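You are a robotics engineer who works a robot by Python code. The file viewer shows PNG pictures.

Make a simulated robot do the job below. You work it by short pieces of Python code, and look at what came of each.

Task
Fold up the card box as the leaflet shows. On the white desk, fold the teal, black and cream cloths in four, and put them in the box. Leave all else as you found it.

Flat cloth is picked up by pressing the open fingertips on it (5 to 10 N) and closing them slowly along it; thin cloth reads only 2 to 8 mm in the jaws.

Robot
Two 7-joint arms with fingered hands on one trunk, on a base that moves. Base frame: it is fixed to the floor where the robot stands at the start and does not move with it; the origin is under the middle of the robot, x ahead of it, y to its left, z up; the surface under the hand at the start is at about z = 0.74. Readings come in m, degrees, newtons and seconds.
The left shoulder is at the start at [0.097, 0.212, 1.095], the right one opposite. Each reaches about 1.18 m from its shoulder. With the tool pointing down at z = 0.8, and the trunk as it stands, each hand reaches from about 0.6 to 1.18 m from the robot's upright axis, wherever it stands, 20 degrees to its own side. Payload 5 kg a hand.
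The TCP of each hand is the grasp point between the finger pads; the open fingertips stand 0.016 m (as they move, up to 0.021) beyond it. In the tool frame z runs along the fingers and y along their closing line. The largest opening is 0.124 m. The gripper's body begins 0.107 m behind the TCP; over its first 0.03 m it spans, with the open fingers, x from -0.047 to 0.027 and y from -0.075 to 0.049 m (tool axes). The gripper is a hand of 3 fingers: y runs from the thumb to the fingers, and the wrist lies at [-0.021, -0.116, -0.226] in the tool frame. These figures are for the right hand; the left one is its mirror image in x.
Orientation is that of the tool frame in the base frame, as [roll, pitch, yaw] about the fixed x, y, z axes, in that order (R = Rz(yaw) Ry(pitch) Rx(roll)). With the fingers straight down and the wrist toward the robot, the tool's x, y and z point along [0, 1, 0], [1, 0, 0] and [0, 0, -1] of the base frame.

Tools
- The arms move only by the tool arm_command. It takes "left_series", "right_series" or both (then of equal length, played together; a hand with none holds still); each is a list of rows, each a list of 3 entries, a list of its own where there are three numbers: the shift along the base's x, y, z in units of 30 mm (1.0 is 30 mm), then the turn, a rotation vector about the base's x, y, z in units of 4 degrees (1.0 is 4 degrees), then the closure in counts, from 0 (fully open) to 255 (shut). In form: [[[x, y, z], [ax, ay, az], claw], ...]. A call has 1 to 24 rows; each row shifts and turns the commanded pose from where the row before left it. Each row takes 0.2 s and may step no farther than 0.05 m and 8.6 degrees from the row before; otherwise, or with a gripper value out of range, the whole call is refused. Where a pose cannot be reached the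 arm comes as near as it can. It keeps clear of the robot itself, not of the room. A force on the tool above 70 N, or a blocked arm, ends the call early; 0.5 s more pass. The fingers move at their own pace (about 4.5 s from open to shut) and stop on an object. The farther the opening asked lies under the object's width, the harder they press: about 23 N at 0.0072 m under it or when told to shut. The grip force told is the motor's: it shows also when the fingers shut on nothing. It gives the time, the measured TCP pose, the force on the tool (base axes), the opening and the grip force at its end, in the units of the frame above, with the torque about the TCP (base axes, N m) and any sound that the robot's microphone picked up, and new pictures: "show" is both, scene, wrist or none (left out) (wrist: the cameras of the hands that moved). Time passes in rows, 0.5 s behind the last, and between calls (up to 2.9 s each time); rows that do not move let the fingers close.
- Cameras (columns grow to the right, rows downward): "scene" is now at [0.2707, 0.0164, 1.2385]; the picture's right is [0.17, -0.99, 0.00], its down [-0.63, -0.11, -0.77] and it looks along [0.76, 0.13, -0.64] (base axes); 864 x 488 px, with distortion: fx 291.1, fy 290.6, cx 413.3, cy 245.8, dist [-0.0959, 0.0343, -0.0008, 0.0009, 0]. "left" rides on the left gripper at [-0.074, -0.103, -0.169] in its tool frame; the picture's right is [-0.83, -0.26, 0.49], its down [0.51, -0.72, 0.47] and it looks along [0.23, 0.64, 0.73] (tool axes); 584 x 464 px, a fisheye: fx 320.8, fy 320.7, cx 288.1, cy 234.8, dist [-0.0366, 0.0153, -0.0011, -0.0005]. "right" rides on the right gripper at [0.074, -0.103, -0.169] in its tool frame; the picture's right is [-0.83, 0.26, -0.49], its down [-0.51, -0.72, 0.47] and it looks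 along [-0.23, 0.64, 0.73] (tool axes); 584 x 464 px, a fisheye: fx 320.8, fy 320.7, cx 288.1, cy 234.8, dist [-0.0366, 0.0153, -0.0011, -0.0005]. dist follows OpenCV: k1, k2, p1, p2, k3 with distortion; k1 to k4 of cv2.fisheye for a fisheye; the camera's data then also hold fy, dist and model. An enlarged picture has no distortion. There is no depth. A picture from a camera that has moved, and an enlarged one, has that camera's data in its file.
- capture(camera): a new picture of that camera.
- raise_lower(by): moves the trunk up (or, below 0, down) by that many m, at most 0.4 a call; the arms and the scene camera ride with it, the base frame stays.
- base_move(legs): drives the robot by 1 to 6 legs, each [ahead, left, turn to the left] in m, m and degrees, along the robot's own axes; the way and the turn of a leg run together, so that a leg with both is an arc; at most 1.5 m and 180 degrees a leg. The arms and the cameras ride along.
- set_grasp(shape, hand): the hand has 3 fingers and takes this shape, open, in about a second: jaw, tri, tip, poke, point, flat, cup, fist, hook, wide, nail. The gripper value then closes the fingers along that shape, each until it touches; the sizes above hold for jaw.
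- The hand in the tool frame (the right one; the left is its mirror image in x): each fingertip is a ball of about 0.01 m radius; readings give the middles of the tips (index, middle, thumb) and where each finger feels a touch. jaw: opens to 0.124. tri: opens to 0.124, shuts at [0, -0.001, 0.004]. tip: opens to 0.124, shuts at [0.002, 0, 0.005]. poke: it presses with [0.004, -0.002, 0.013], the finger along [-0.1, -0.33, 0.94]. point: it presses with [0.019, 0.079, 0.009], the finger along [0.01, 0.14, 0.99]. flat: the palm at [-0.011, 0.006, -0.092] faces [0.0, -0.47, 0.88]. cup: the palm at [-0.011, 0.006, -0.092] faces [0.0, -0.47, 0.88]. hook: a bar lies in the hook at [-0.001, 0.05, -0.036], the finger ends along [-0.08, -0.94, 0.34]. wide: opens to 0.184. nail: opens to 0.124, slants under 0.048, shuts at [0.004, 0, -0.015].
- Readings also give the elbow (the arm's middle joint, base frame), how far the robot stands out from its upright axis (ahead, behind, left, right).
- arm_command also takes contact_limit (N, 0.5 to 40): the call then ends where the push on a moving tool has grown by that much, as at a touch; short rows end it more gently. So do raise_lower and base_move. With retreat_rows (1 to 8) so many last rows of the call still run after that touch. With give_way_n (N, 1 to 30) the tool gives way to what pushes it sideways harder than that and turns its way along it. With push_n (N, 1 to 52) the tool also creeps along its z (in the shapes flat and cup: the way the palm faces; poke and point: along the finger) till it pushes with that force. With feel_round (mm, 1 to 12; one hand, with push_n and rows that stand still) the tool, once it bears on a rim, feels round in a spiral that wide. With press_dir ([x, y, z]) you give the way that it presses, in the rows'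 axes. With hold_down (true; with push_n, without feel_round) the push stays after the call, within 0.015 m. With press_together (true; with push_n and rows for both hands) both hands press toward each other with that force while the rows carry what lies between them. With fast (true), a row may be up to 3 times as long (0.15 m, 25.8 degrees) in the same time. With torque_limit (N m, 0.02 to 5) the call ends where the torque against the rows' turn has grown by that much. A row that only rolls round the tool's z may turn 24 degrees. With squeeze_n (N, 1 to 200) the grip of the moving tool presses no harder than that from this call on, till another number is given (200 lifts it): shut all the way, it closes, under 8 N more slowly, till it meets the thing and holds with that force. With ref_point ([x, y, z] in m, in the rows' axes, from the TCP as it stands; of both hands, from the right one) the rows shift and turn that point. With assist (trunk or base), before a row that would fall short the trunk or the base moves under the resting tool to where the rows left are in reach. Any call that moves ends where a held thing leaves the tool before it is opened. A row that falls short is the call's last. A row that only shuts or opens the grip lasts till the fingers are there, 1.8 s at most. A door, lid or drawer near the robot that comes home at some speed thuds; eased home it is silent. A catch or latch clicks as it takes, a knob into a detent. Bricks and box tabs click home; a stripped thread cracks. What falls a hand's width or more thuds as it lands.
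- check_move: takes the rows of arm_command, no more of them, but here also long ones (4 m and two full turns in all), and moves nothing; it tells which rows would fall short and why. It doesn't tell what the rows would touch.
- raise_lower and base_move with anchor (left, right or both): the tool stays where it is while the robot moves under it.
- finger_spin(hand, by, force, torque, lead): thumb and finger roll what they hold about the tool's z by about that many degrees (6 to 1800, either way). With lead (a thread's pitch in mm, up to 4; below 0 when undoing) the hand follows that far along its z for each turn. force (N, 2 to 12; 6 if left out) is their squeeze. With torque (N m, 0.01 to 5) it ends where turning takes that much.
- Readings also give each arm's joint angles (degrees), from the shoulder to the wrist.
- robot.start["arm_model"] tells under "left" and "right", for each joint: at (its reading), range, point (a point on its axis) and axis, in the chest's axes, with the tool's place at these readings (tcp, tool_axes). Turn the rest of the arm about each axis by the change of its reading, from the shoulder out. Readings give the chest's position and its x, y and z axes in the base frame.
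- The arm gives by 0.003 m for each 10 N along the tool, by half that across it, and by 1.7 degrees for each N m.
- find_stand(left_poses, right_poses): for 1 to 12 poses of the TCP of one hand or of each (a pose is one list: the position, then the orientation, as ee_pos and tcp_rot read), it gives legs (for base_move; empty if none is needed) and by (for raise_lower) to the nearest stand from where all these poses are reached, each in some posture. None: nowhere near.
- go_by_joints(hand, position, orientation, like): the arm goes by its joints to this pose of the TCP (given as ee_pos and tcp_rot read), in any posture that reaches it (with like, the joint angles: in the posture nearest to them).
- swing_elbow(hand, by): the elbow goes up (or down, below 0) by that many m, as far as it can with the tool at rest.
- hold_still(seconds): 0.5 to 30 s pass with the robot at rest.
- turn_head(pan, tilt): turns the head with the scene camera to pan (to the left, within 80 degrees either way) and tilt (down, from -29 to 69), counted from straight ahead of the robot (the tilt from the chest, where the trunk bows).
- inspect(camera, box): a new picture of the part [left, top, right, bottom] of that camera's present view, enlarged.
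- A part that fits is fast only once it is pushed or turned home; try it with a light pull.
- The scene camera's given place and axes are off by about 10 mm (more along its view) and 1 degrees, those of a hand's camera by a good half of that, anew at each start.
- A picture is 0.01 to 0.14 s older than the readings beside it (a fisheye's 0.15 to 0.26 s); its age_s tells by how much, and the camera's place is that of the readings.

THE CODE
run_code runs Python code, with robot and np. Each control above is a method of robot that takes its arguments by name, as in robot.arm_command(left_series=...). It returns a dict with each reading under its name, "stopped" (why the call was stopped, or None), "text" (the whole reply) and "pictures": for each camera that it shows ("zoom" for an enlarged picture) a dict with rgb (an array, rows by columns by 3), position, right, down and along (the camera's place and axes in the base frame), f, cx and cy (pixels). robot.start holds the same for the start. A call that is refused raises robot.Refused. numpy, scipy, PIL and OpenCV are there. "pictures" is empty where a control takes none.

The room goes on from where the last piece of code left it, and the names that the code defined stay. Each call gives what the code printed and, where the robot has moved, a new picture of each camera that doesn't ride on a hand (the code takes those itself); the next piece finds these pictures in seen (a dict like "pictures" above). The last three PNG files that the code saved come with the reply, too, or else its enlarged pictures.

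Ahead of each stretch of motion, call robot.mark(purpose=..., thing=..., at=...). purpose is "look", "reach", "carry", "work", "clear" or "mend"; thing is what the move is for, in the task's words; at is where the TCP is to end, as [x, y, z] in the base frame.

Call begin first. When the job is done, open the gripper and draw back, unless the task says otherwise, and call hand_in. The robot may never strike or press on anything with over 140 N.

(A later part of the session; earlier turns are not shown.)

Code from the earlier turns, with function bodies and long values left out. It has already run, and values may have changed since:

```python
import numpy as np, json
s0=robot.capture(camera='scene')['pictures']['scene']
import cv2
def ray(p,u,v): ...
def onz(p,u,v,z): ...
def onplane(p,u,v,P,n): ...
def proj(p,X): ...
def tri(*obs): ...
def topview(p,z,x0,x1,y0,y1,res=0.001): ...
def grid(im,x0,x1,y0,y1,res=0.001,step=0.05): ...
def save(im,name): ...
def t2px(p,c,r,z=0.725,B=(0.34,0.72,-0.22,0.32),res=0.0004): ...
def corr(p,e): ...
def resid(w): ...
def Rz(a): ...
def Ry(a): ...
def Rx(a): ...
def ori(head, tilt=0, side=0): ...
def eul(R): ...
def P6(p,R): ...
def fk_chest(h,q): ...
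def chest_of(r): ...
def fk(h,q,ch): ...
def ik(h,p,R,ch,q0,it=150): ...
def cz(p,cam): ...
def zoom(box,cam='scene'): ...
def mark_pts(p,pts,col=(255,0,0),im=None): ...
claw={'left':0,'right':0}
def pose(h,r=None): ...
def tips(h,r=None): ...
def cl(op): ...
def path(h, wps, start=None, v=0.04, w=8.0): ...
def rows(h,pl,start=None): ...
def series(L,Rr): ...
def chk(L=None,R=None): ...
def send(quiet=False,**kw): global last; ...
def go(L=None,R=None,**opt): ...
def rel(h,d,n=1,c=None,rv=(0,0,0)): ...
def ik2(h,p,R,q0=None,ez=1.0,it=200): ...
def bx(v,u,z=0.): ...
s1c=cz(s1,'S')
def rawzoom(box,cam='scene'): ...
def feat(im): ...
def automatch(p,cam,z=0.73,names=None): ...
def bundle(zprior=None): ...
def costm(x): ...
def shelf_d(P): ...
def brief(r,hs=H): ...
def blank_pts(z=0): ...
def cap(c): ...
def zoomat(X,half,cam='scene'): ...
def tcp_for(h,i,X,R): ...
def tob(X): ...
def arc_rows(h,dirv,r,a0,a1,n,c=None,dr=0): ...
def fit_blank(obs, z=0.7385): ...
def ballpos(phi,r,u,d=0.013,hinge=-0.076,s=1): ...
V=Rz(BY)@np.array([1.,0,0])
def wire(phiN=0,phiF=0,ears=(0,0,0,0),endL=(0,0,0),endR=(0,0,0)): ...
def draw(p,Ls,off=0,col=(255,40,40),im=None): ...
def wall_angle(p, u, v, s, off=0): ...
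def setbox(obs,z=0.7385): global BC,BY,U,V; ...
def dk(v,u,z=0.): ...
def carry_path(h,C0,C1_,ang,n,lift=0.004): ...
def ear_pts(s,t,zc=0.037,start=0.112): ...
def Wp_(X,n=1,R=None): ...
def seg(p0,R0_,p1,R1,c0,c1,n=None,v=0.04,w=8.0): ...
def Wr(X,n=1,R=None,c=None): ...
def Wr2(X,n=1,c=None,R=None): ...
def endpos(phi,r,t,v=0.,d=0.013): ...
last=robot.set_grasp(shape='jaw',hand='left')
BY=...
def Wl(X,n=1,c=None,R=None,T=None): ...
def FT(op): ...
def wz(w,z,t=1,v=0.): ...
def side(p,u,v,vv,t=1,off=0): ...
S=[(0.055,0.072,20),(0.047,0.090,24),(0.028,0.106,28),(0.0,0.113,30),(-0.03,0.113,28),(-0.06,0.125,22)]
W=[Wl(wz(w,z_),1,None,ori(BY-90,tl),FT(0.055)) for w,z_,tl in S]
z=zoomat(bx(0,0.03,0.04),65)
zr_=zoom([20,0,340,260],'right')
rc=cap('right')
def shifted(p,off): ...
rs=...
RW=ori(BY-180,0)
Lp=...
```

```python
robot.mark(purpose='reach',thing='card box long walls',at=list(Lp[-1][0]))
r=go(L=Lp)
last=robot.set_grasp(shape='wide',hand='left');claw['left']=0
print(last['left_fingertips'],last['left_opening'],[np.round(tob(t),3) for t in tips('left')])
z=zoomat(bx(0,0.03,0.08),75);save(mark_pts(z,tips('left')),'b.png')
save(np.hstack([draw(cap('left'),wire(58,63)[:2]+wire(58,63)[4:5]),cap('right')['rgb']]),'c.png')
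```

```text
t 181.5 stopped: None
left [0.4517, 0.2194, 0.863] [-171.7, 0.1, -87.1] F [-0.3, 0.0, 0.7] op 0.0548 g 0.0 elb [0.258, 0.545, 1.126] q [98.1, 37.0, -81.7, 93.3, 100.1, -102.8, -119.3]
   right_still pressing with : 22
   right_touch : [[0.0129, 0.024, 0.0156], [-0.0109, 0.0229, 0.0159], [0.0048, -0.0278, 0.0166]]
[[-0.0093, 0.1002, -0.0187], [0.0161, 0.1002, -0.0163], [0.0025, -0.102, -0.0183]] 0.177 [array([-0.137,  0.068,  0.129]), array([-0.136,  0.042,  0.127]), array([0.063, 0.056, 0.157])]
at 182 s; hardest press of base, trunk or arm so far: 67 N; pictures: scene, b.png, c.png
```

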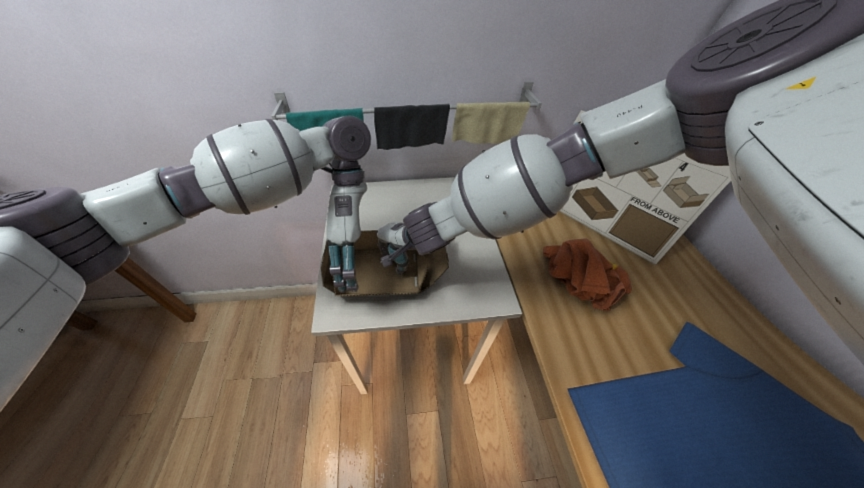

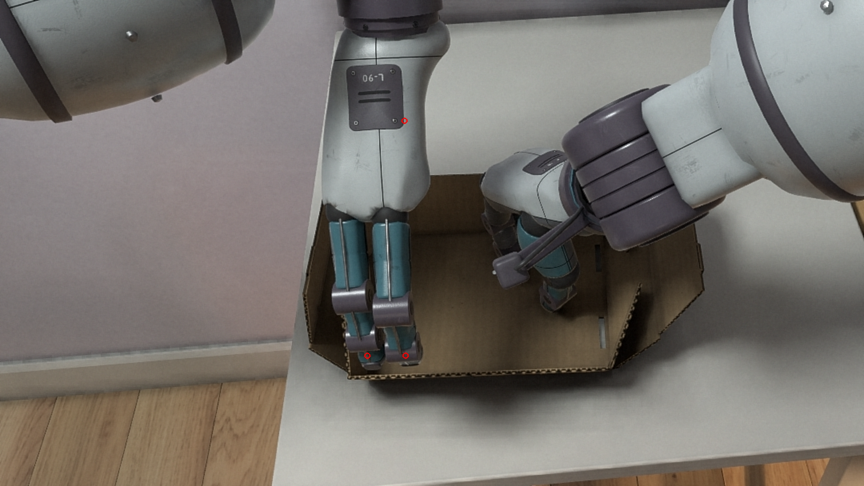

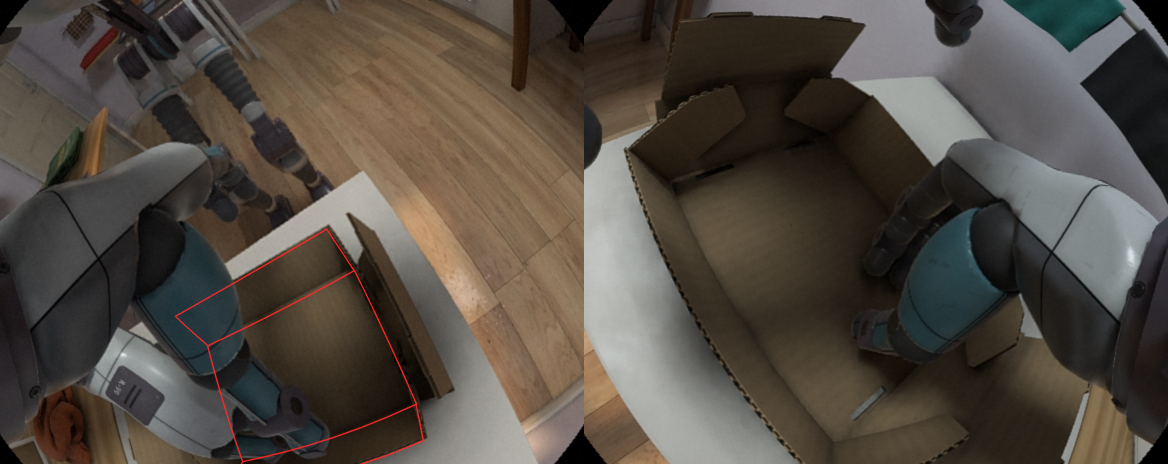

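```python
FW=np.array([0.0034,0.1015,-0.0185]);RW=ori(BY-180,-8)
W=[Wl(bx(-0.132,0.052,0.075),2,0,RW,FW),Wl(bx(-0.127,0.052,0.041),1,0,RW,FW),Wl(bx(-0.110,0.052,0.044),1,0,RW,FW),Wl(bx(-0.097,0.052,0.048),1,0,RW,FW)]
robot.mark(purpose='work',thing='card box long walls',at=list(W[-1][0]))
r=go(L=path('left',W));print(last['left_fingertips'])
r=send(left_series=rel('left',V*0.016,5),contact_limit=3.5)
print(last['left_fingertips'],[np.round(tob(t),3) for t in tips('left')])
z=zoomat(bx(0,0.03,0.05),65);save(mark_pts(z,tips('left')),'b.png')
save(np.hstack([cv2.convertScaleAbs(cap('left')['rgb'],alpha=1.4),cv2.convertScaleAbs(cap('right')['rgb'],alpha=1.5)]),'c.png')
```

```text
t 183.9 stopped: None
left [0.4926, 0.2186, 0.7822] [-172.0, 0.0, -86.9] F [-1.7, -0.3, 0.9] op 0.184 g 0.1 elb [0.2679, 0.5099, 1.093] q [94.4, 32.1, -83.5, 81.2, 95.4, -99.9, -127.3]
   left_touch : [[-0.0092, 0.0933, -0.0254], None, None]
   right_still pressing with : 22
   right_touch : [[0.0127, 0.024, 0.0163], [-0.0111, 0.022, 0.0161], [0.0047, -0.0282, 0.0162]]
[[-0.0091, 0.1014, -0.02], [0.0159, 0.1018, -0.0182], [0.0, -0.1023, -0.0197]]
t 185.6 stopped: stopped in row 5 (left hand): the force on the tool changed by as much as was asked; the commanded pose now lies on the row's line, as far along as the tool got
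left [0.504, 0.2191, 0.7827] [-171.8, 0.0, -87.0] F [-1.7, 0.2, 0.8] op 0.1835 g 0.2 elb [0.2718, 0.5031, 1.093] q [94.7, 31.2, -83.2, 79.1, 95.0, -100.3, -128.5]
   left_touch : [[-0.0089, 0.0902, -0.0218], [0.0158, 0.0928, -0.0168], None]
   right_still pressing with : 22
   right_touch : [[0.0128, 0.0247, 0.0158], [-0.0119, 0.0229, 0.0157], [0.0046, -0.0278, 0.0153]]
   stopped in row 5 (left hand) : the force on the tool changed by as much as was asked; the commanded pose now lies on the row's line, as far along as the tool got
[[-0.0091, 0.1, -0.0189], [0.0159, 0.1018, -0.0182], [0.0, -0.1023, -0.0197]] [array([-0.084,  0.064,  0.049]), array([-0.086,  0.039,  0.048]), array([0.116, 0.055, 0.078])]
at 186 s; hardest press of base, trunk or arm so far: 67 N; pictures: scene, b.png, c.png
```

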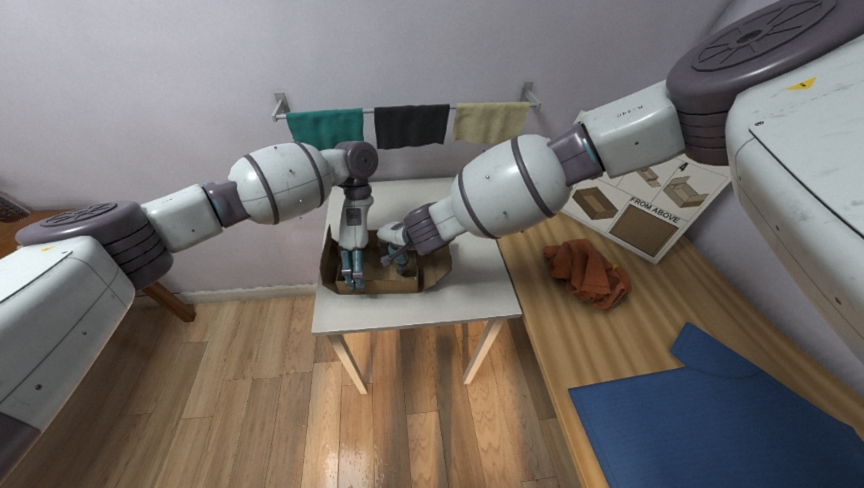

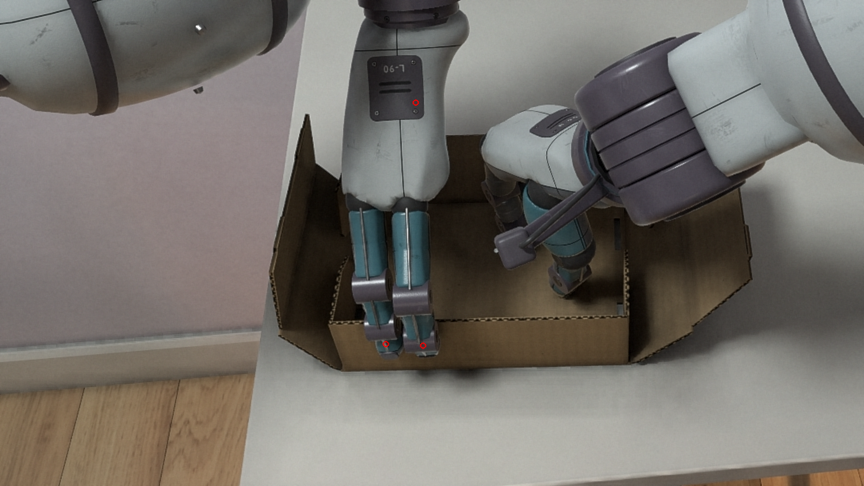

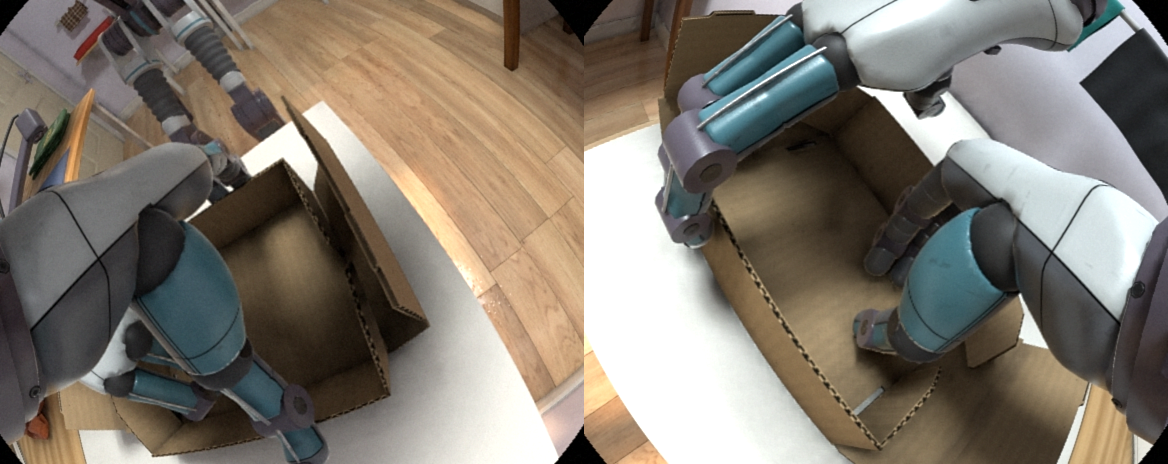

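```python
Xf=tips('left')[:2].mean(0);FW=np.array(last['left_fingertips'][:2]).mean(0)
W=[Wl(Xf+V*0.001,3,0,ori(BY-180,-2),FW),Wl(Xf+V*0.001+[0,0,-0.003],2,0,ori(BY-180,1.5),FW)]
r=go(L=path('left',W),contact_limit=4)
print(last['left_fingertips'],[np.round(tob(t),3) for t in tips('left')])
z=zoomat(bx(0,0.03,0.05),65);save(mark_pts(z,tips('left')),'b.png')
save(np.hstack([cv2.convertScaleAbs(cap('left')['rgb'],alpha=1.4),cv2.convertScaleAbs(cap('right')['rgb'],alpha=1.5)]),'c.png')
```

```text
t 187.2 stopped: stopped in row 5 (left hand): the force on the tool changed by as much as was asked; the commanded pose now lies on the row's line, as far along as the tool got
left [0.5035, 0.2195, 0.7688] [-179.4, -0.1, -86.8] F [-3.3, 0.0, 2.4] op 0.184 g 0.2 elb [0.281, 0.477, 1.0819] q [93.7, 27.7, -82.9, 70.6, 98.8, -105.2, -132.4]
   left_touch : [[-0.0081, 0.0921, -0.0281], [0.0155, 0.0925, -0.018], [0.0, -0.0877, -0.0181]]
   right_still pressing with : 22
   right_touch : [[0.0129, 0.0254, 0.016], [-0.0109, 0.023, 0.0161], [0.005, -0.0286, 0.0169]]
   stopped in row 5 (left hand) : the force on the tool changed by as much as was asked; the commanded pose now lies on the row's line, as far along as the tool got
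[[-0.0078, 0.1022, -0.0198], [0.0168, 0.1009, -0.0189], [-0.0003, -0.1033, -0.0198]] [array([-0.085,  0.063,  0.049]), array([-0.084,  0.038,  0.048]), array([0.12 , 0.056, 0.051])]
at 187 s; hardest press of base, trunk or arm so far: 67 N; pictures: scene, b.png, c.png
```

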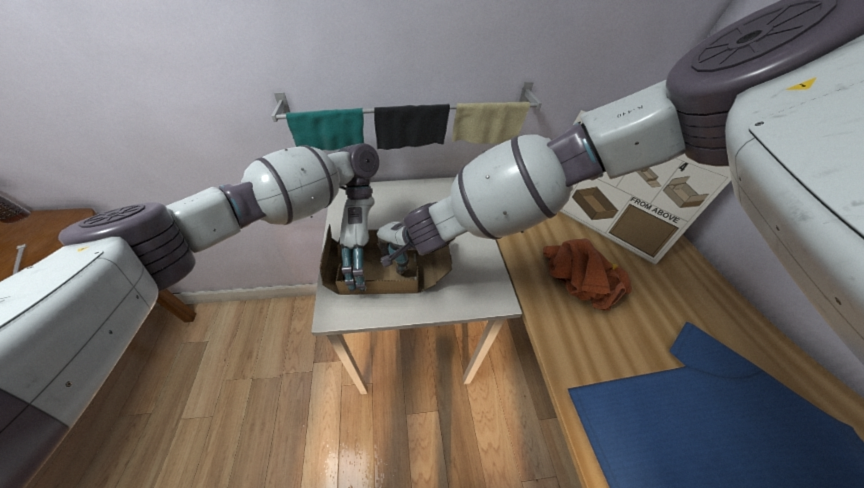

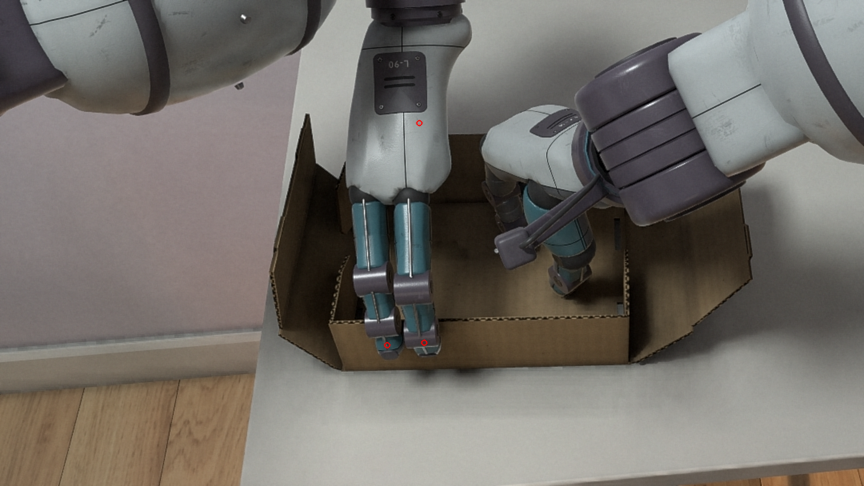

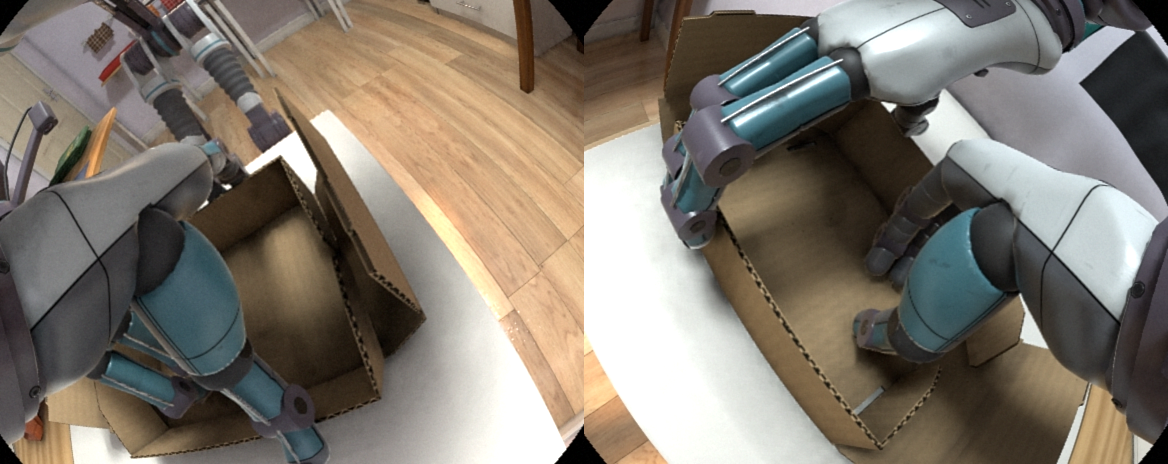

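```python
cw=lambda op:int(round(255*(1-op/0.184)))
rowsL=[rel('left',-V*0.0042+np.array([0,0,-0.0005]),1,cw(op))[0] for op in (0.175,0.166,0.158,0.15)]+rel('left',[0,0,0],3,cw(0.15))
r=send(left_series=rowsL,squeeze_n=8)
print(last['left_fingertips'],[np.round(tob(t),3) for t in tips('left')])
z=zoomat(bx(0,0.0,0.05),65);save(draw(z,wire(90,90,(90,90,90,90))[:7]),'b.png')
save(np.hstack([cv2.convertScaleAbs(cap('left')['rgb'],alpha=1.4),cv2.convertScaleAbs(cap('right')['rgb'],alpha=1.5)]),'c.png')
```

```text
t 188.8 stopped: None
left [0.4891, 0.2186, 0.7714] [-178.1, -0.2, -86.8] F [3.1, 1.1, 11.6] op 0.1835 g 7.8 elb [0.2729, 0.4919, 1.0801] q [93.1, 29.7, -82.4, 75.3, 98.2, -103.9, -130.0]
   left_mean force : [3.44, 0.92, 11.76]
   left_touch : [[-0.009, 0.0875, -0.027], None, [0.0004, -0.091, -0.0177]]
   right_mean force : [1.92, -0.88, 21.12]
   right_still pressing with : 22
   right_touch : [[0.0125, 0.0259, 0.0152], [-0.0104, 0.0236, 0.0159], [0.005, -0.028, 0.0153]]
[[-0.0097, 0.0966, -0.0173], [0.0154, 0.0993, -0.0172], [-0.0003, -0.1033, -0.0198]] [array([-0.094,  0.065,  0.047]), array([-0.097,  0.04 ,  0.047]), array([0.105, 0.056, 0.056])]
at 189 s; hardest press of base, trunk or arm so far: 67 N; pictures: scene, b.png, c.png
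```

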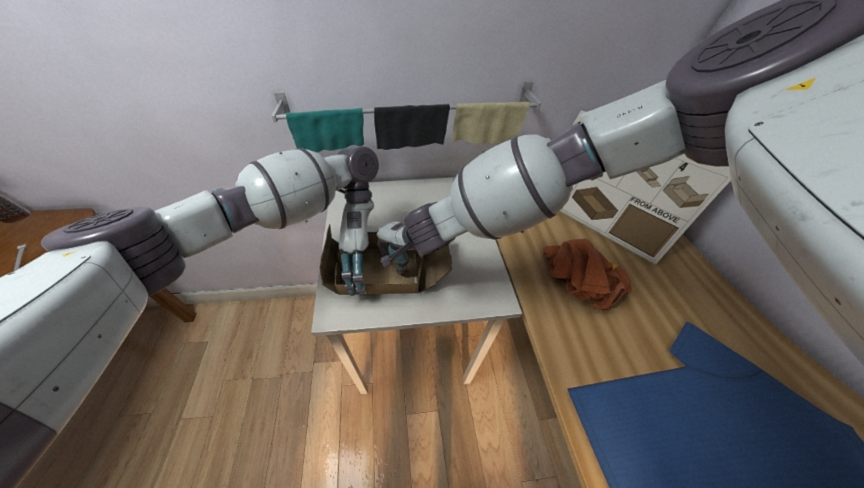

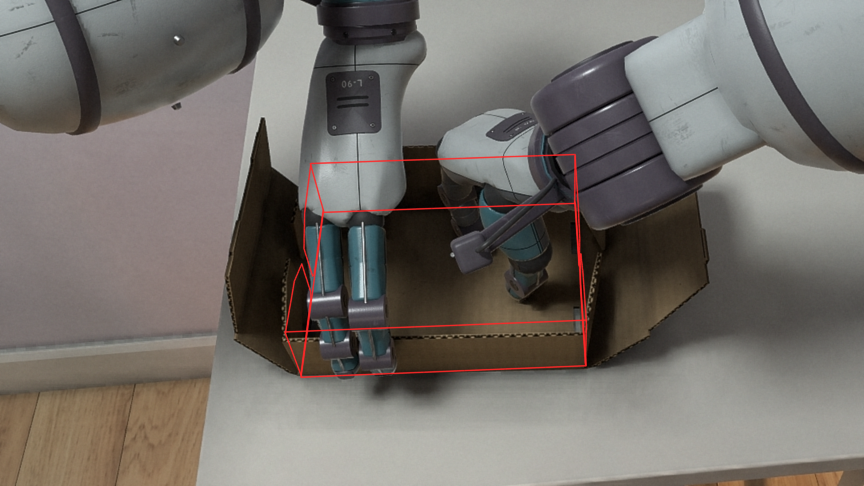

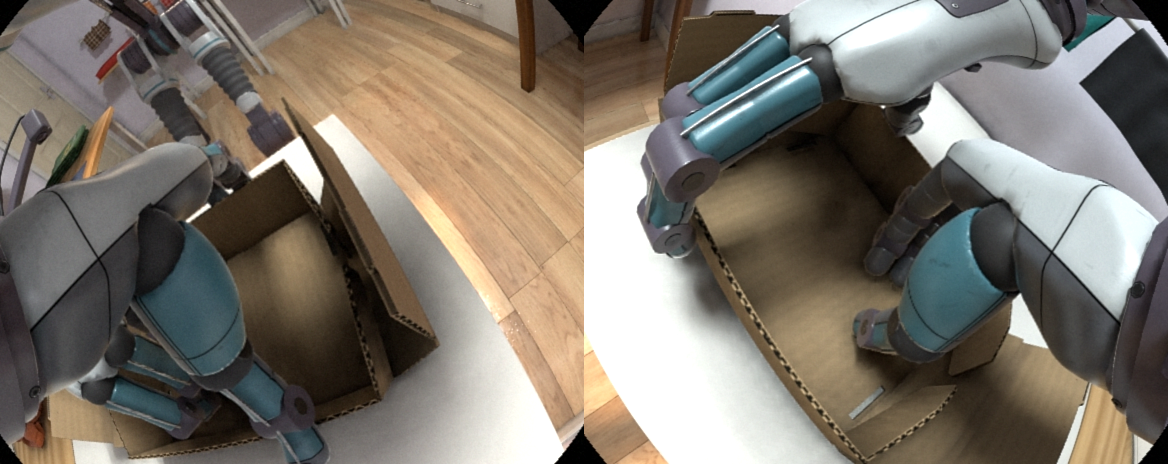

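```python
r=send(left_series=rel('left',[0,0,0.005],2,cw(0.15))+rel('left',[0,0,0.002],4,cw(0.148))+rel('left',[0,0,0],2,cw(0.148)),squeeze_n=10)
print(last['left_fingertips'],[np.round(tob(t),3) for t in tips('left')])
z=zoomat(bx(0,0.0,0.05),65);save(draw(z,wire(90,90,(90,90,90,90))[:7]),'b.png')
save(np.hstack([cv2.convertScaleAbs(cap('left')['rgb'],alpha=1.4),cv2.convertScaleAbs(cap('right')['rgb'],alpha=1.5)]),'c.png')
```

```text
t 190.6 stopped: None
left [0.4882, 0.2187, 0.7764] [-178.8, -0.2, -86.8] F [0.4, 0.6, 5.6] op 0.1795 g 4.4 elb [0.2741, 0.4912, 1.0821] q [93.2, 29.6, -82.2, 75.1, 98.8, -104.9, -129.8]
   left_mean force : [0.85, 0.72, 5.61]
   left_touch : [[-0.0084, 0.0869, -0.0197], None, [0.0008, -0.0862, -0.016]]
   right_mean force : [1.34, -1.06, 20.9]
   right_still pressing with : 22
   right_touch : [[0.0124, 0.025, 0.0165], [-0.01, 0.0228, 0.0173], [0.0042, -0.0283, 0.0163]]
[[-0.0078, 0.0969, -0.0165], [0.0162, 0.0984, -0.015], [0.0, -0.1001, -0.0175]] [array([-0.095,  0.063,  0.052]), array([-0.097,  0.039,  0.051]), array([0.101, 0.055, 0.057])]
at 191 s; hardest press of base, trunk or arm so far: 67 N; pictures: scene, b.png, c.png
```

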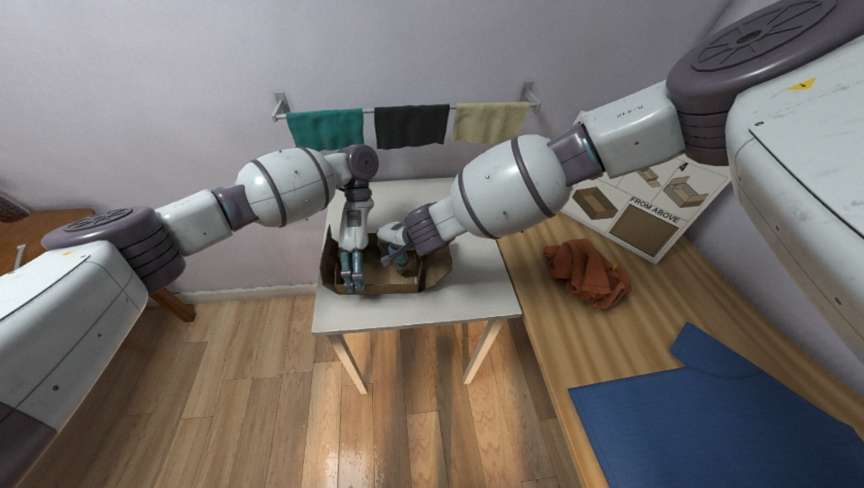

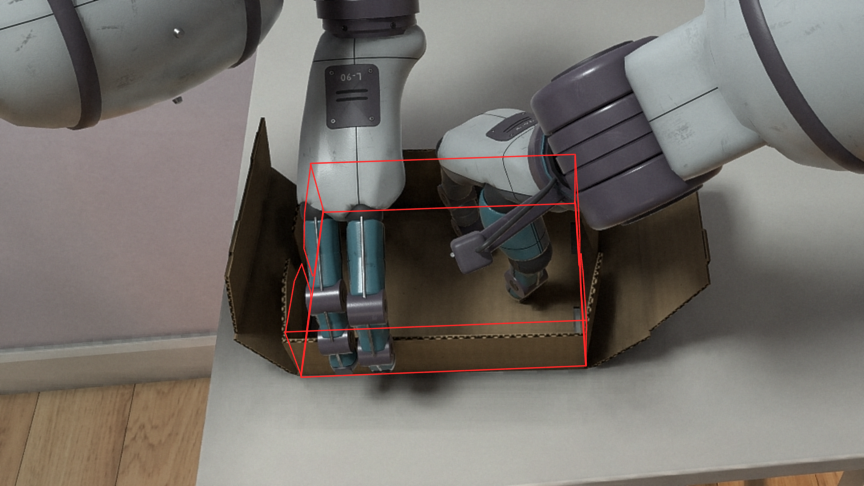

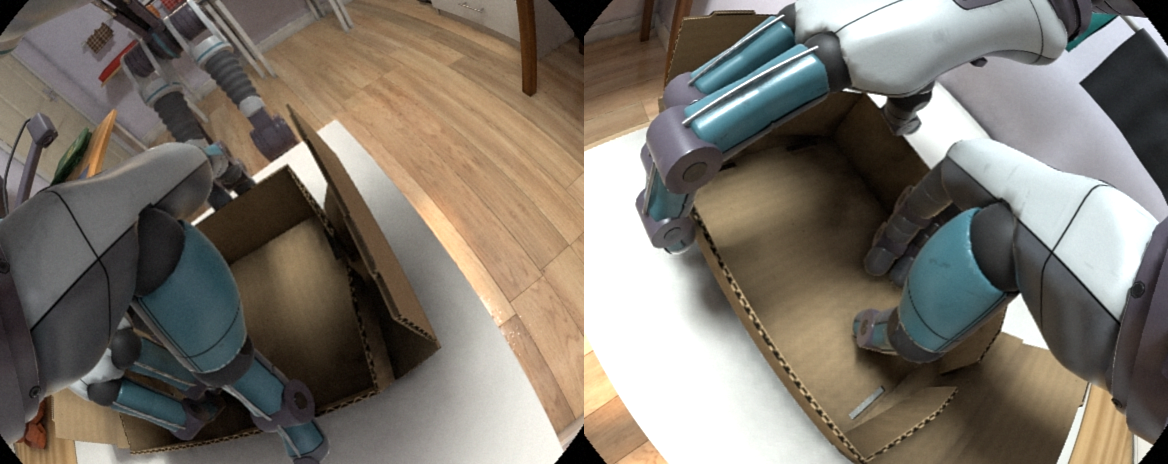

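```python
r=send(left_series=rel('left',[0,0,0],1,cw(0.13))+rel('left',[0,0,0],2,cw(0.13)),squeeze_n=10)
print(last['left_fingertips'],[np.round(tob(t),3) for t in tips('left')])
z=zoomat(bx(0,0.0,0.05),65);save(draw(z,wire(90,90,(90,90,90,90))[:7]),'b.png')
save(np.hstack([cv2.convertScaleAbs(cap('left')['rgb'],alpha=1.4),cv2.convertScaleAbs(cap('right')['rgb'],alpha=1.5)]),'c.png')
```

```text
t 191.4 stopped: None
left [0.4881, 0.2187, 0.7761] [-179.0, -0.2, -86.8] F [0.6, 0.5, 5.4] op 0.1804 g 4.9 elb [0.274, 0.49, 1.0811] q [93.2, 29.5, -82.2, 75.0, 98.8, -104.9, -129.9]
   left_mean force : [0.53, 0.57, 5.34]
   left_touch : [[-0.009, 0.0872, -0.0214], None, [-0.0002, -0.0872, -0.0163]]
   right_mean force : [1.34, -0.95, 20.88]
   right_still pressing with : 22
   right_touch : [[0.0128, 0.0254, 0.016], [-0.0103, 0.023, 0.0151], [0.0056, -0.0275, 0.0158]]
[[-0.0078, 0.0969, -0.0165], [0.0162, 0.0984, -0.015], [-0.0004, -0.1003, -0.0187]] [array([-0.096,  0.063,  0.052]), array([-0.097,  0.039,  0.051]), array([0.102, 0.056, 0.058])]
at 191 s; hardest press of base, trunk or arm so far: 67 N; pictures: scene, b.png, c.png
```

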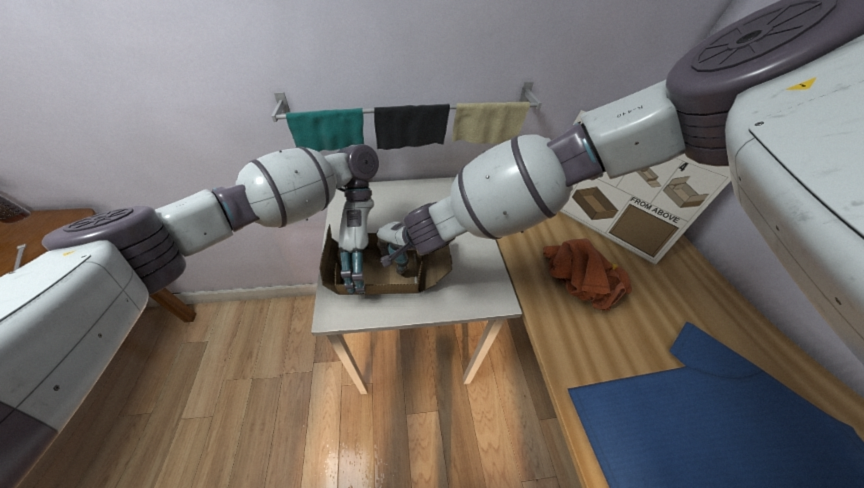

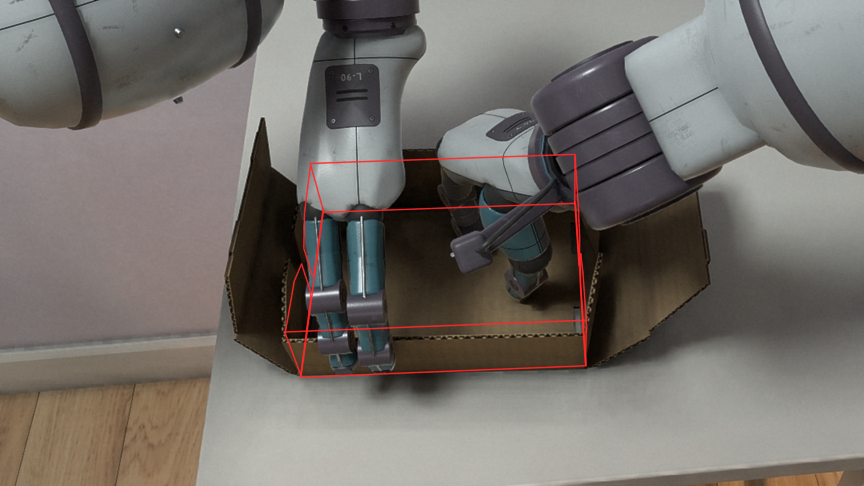

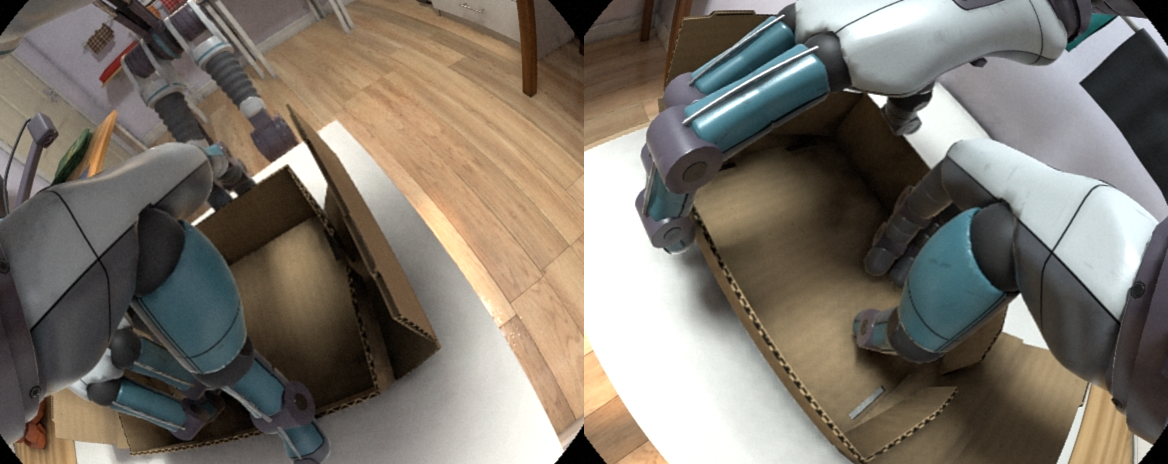

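```python
r=send(left_series=rel('left',[0,0,0],5,cw(0.12)),squeeze_n=16,push_n=9,hold_down=True)
print(last['left_fingertips'],[np.round(tob(t),3) for t in tips('left')])
z=zoomat(bx(0,0.0,0.05),65);save(draw(z,wire(90,90,(90,90,90,90))[:7]),'b.png')
save(np.hstack([cv2.convertScaleAbs(cap('left')['rgb'],alpha=1.4),cv2.convertScaleAbs(cap('right')['rgb'],alpha=1.5)]),'c.png')
```

```text
t 193.1 stopped: None
left [0.4881, 0.219, 0.775] [-178.6, -0.2, -86.8] F [1.1, 0.4, 9.8] op 0.1793 g 11.0 elb [0.2731, 0.4921, 1.081] q [93.1, 29.7, -82.1, 75.3, 98.5, -104.6, -129.8]
   left_mean force : [1.09, 0.37, 8.07]
   left_still pressing with : 9
   left_touch : [[-0.0091, 0.087, -0.0231], None, [-0.0002, -0.0875, -0.0167]]
   right_mean force : [1.6, -0.74, 20.77]
   right_still pressing with : 22
   right_touch : [[0.0126, 0.0251, 0.0166], [-0.0104, 0.023, 0.0157], [0.0052, -0.0278, 0.0154]]
[[-0.0088, 0.096, -0.0163], [0.0162, 0.097, -0.0145], [-0.0004, -0.1003, -0.0187]] [array([-0.095,  0.064,  0.05 ]), array([-0.096,  0.039,  0.049]), array([0.101, 0.056, 0.058])]
at 193 s; hardest press of base, trunk or arm so far: 67 N; pictures: scene, b.png, c.png
```

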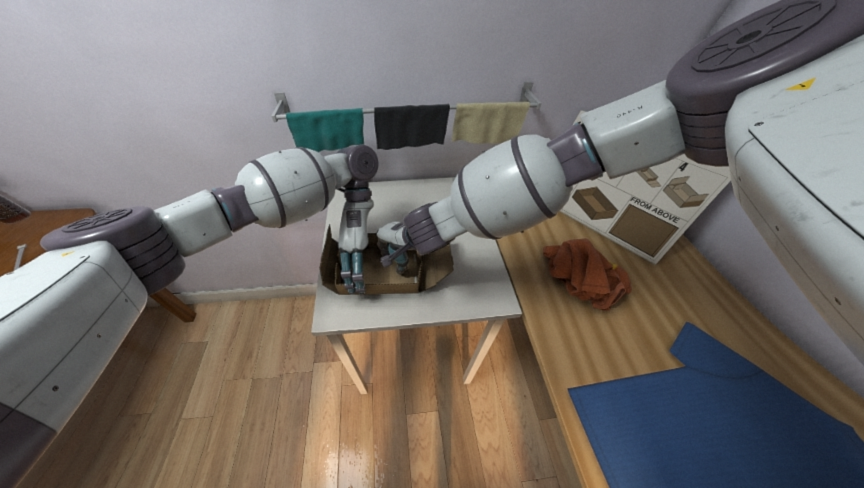

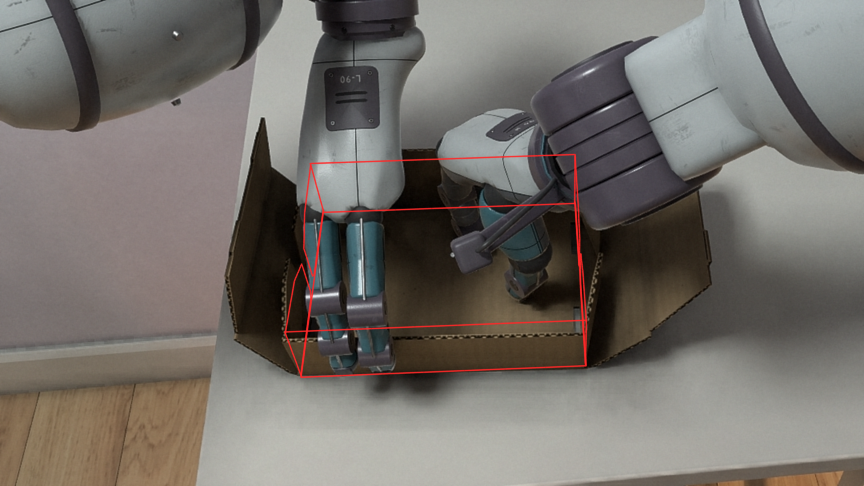

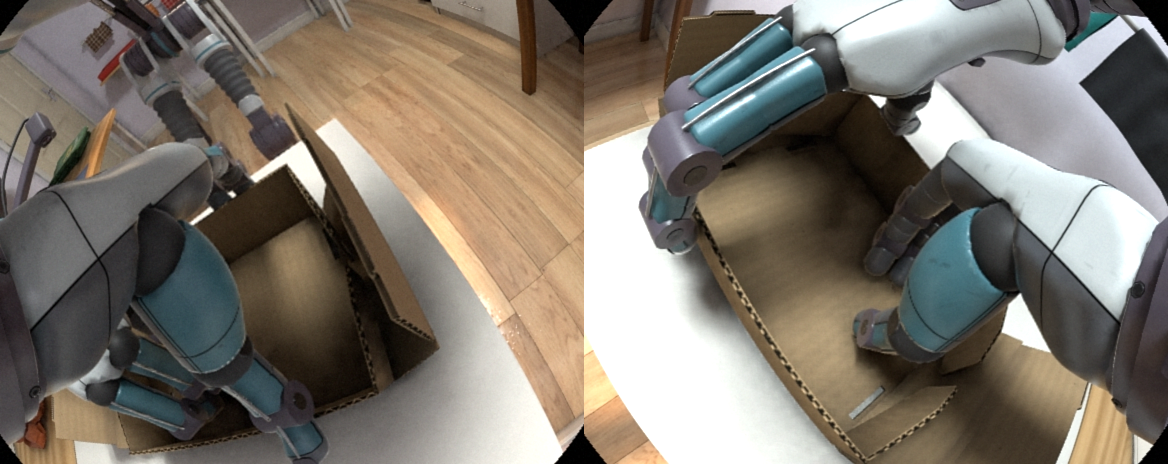

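```python
print('flap tip',side(z,710,288,-0.0708,-1),'spine',side(z,648,328,-0.073,-1))
print('orange',tri((cz(s0,'S'),700,385),(s1c,447,290)),tri((cz(s0,'S'),622,377),(s1c,405,299)))
OFFR=np.array([0.006,-0.001,0.007])
def FTR(op): return np.array([-0.0035,op/2+0.0095,0.0048])
def Wrf(w,z_,tl,op,n=1,c=None,hd=90,v=0.): R=ori(BY+hd,tl);return (wz(w,z_,-1,v)+OFFR-R@FTR(op),R,c,n)
pr,Rr=pose('right')
W=[(pr+[0,0,0.05],None,cl(0.04),2),(pr+[0,-0.01,0.11],None,None,2),Wrf(-0.02,0.15,14,0.04,2,None,55),Wrf(-0.105,0.145,28,0.04,3,None,82),Wrf(-0.122,0.11,33,0.04,1),Wrf(-0.118,0.08,35,0.04,1)]
Rp=path('right',W);chk(R=Rp)
q=np.array(last['right_joint angles'])
for p_,R_,_ in Rp[::3]+[Rp[-1]]:
    q,e,m,el,w=ik('right',p_,R_,chest_of(last),q,it=20);print(np.round(q),round(e,3),el,w)
```

```text
flap tip [-0.0807  0.0827] spine [-0.0417  0.0408]
orange (array([ 0.4673, -0.3194,  0.8858]), [0.0178, 0.0178]) (array([ 0.5879, -0.3443,  0.7114]), [0.0026, 0.0026])
15 rows: every row is in reach
right fingertips at the last pose, as now bent (base frame): [[0.494, -0.064, 0.812], [0.517, -0.061, 0.812], [0.504, -0.104, 0.785]]
[ 121.   25. -126.  104.   39.  -38.   81.] 0.0 [ 0.3181 -0.3105  1.2638] [0.4168 0.0407 1.0124]
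[ 125.   30. -120.  109.   49.  -43.   70.] 0.0 [ 0.2994 -0.3485  1.2941] [0.4168 0.0307 1.0974]
[ 126.   44. -123.  114.   50.  -21.   46.] 0.0 [ 0.2335 -0.4495  1.2876] [ 0.4107 -0.0959  1.088 ]
[ 139.   41. -147.  105.   39.   21.   48.] 0.012 [ 0.2265 -0.4391  1.3619] [ 0.4574 -0.2097  1.0613]
[ 127.   45. -140.   87.   18.   49.   53.] 0.0 [ 0.2269 -0.4572  1.2864] [ 0.5214 -0.2954  0.9977]
[ 113.   45. -127.   78.    9.   57.   55.] 0.0 [ 0.2253 -0.4584  1.205 ] [ 0.5388 -0.3075  0.9308]
at 193 s; hardest press of base, trunk or arm so far: 67 N; pictures: scene
```

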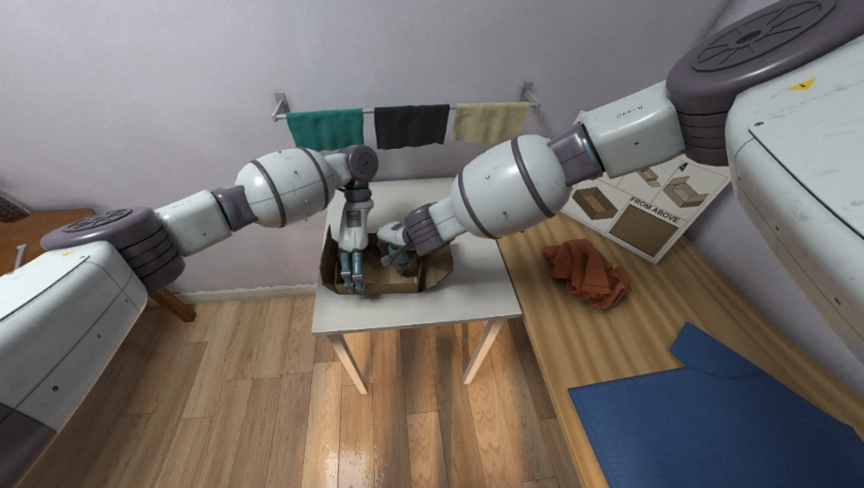

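```python
robot.mark(purpose='reach',thing='card box inner wall',at=list(Rp[-1][0]))
r=go(R=Rp)
print([np.round(tob(t-OFFR),3) for t in tips('right')])
z=zoomat(bx(0,-0.10,0.05),62);save(mark_pts(z,tips('right')-OFFR,im=draw(z,wire(83,83,endR=(42,3,2))[9:]+wire()[:1])),'b.png')
save(np.hstack([cv2.convertScaleAbs(cap('left')['rgb'],alpha=1.3),draw(cap('right'),wire(83,83,endR=(42,3,2))[9:]+wire()[:1],OFFR)]),'c.png')
```

```text
t 197.5 stopped: None
right [0.5045, -0.0855, 0.8012] [145.4, -0.1, -177.0] F [0.0, -0.7, -0.2] op 0.0386 g 0.1 elb [0.2251, -0.4601, 1.194] q [110.8, 45.8, -124.6, 78.0, 7.3, 56.4, 55.5]
   left_still pressing with : 9
   left_touch : [[-0.0092, 0.0865, -0.0225], None, [-0.0001, -0.0855, -0.0173]]
[array([-0.014, -0.221,  0.069]), array([ 0.011, -0.221,  0.068]), array([-0.004, -0.271,  0.036])]
at 198 s; hardest press of base, trunk or arm so far: 67 N; pictures: scene, b.png, c.png
```

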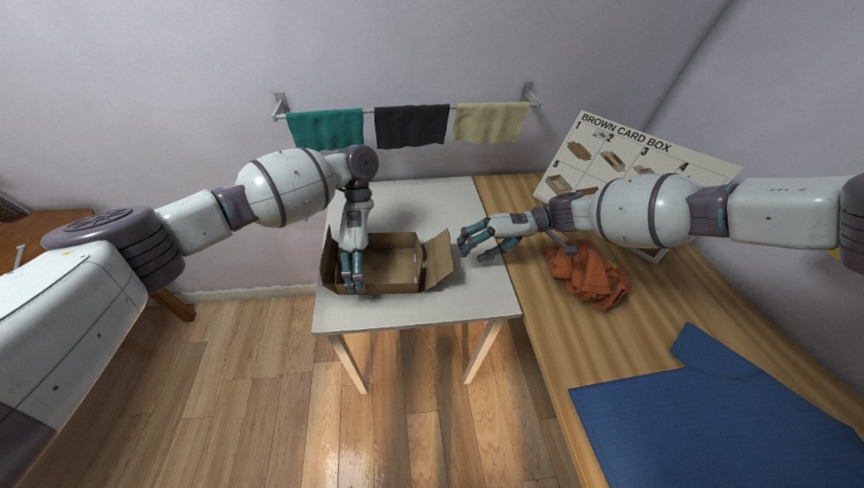

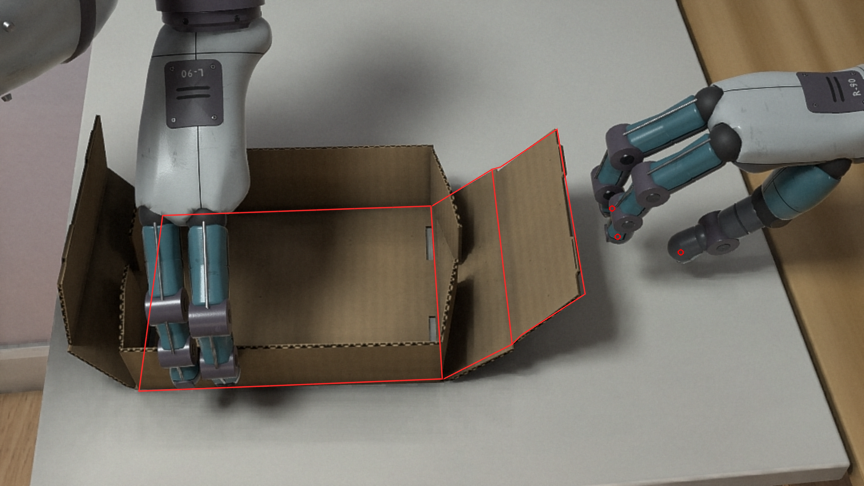

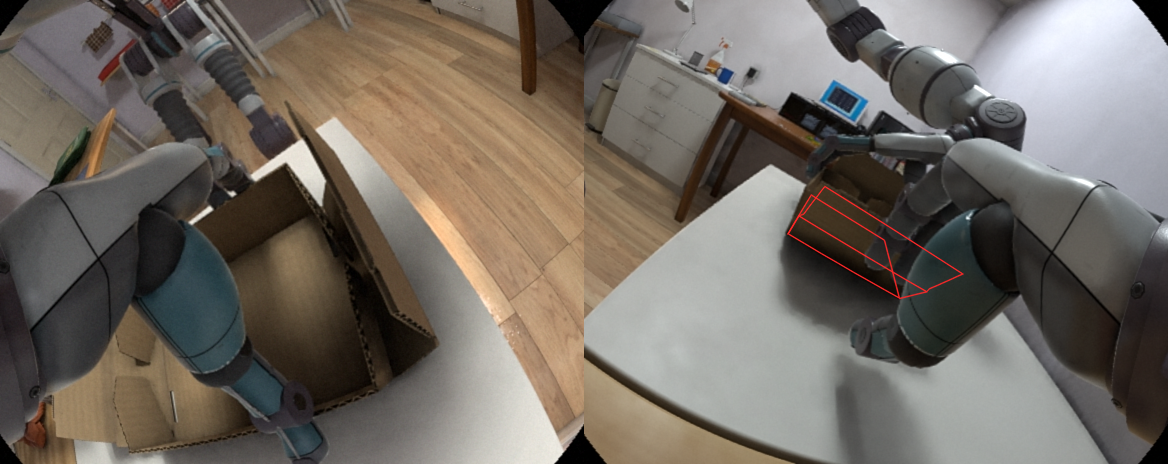

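```python
S=[(-0.098,0.072,37,0.044),(-0.078,0.085,38,0.049),(-0.054,0.097,38,0.05),(-0.027,0.104,37,0.05),(0.0,0.105,35,0.05),(0.024,0.102,31,0.05),(0.039,0.090,25,0.05),(0.047,0.075,19,0.05)]
W=[Wrf(w,z_,tl,op,1,cl(0.05)) for w,z_,tl,op in S]
chk(R=path('right',W))
robot.mark(purpose='work',thing='card box inner wall',at=list(W[-1][0]))
r=go(R=path('right',W[:5]))
r=go(R=path('right',[w[:3]+(2,) for w in W[5:]]),contact_limit=10)
print([np.round(tob(t-OFFR),3) for t in tips('right')],last['left_force'])
z=zoomat(bx(0,-0.06,0.05),52);save(draw(z,wire()[:1]),'b.png')
zl_=zoom([20,290,260,464],'left');save(cv2.convertScaleAbs(zl_['rgb'],alpha=1.5),'a.png');save(cap('right')['rgb'],'c.png')
```

```text
8 rows: every row is in reach
right fingertips at the last pose, as now bent (base frame): [[0.485, 0.101, 0.819], [0.509, 0.103, 0.819], [0.497, 0.045, 0.801]]
t 199.0 stopped: None
right [0.4982, 0.0289, 0.8347] [145.0, -0.1, -177.0] F [0.1, -1.1, -0.2] op 0.0498 g 0.1 elb [0.2529, -0.4271, 1.2061] q [112.8, 40.7, -122.7, 85.5, 9.5, 45.2, 58.1]
   left_still pressing with : 9
   left_touch : [[-0.0089, 0.0869, -0.0233], None, [0.0001, -0.0859, -0.0174]]
   right_touch : [None, [-0.0173, 0.0547, 0.0035], None]
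t 201.6 stopped: None
right [0.4972, 0.0726, 0.8141] [160.9, 0.1, -176.7] F [0.6, -1.6, 2.5] op 0.05 g 0.1 elb [0.2948, -0.3649, 1.2649] q [121.7, 31.4, -132.3, 89.1, 3.6, 32.0, 68.7]
   left_still pressing with : 9
   left_touch : [[-0.0091, 0.087, -0.0235], None, [0.0004, -0.0835, -0.0182]]
   right_touch : [None, [-0.0177, 0.0318, 0.0161], None]
[array([-0.013, -0.055,  0.075]), array([ 0.012, -0.055,  0.075]), array([-0.003, -0.123,  0.054])] [0.3, 1.0, 8.8]
at 202 s; hardest press of base, trunk or arm so far: 67 N; pictures: scene, b.png, a.png, c.png
```

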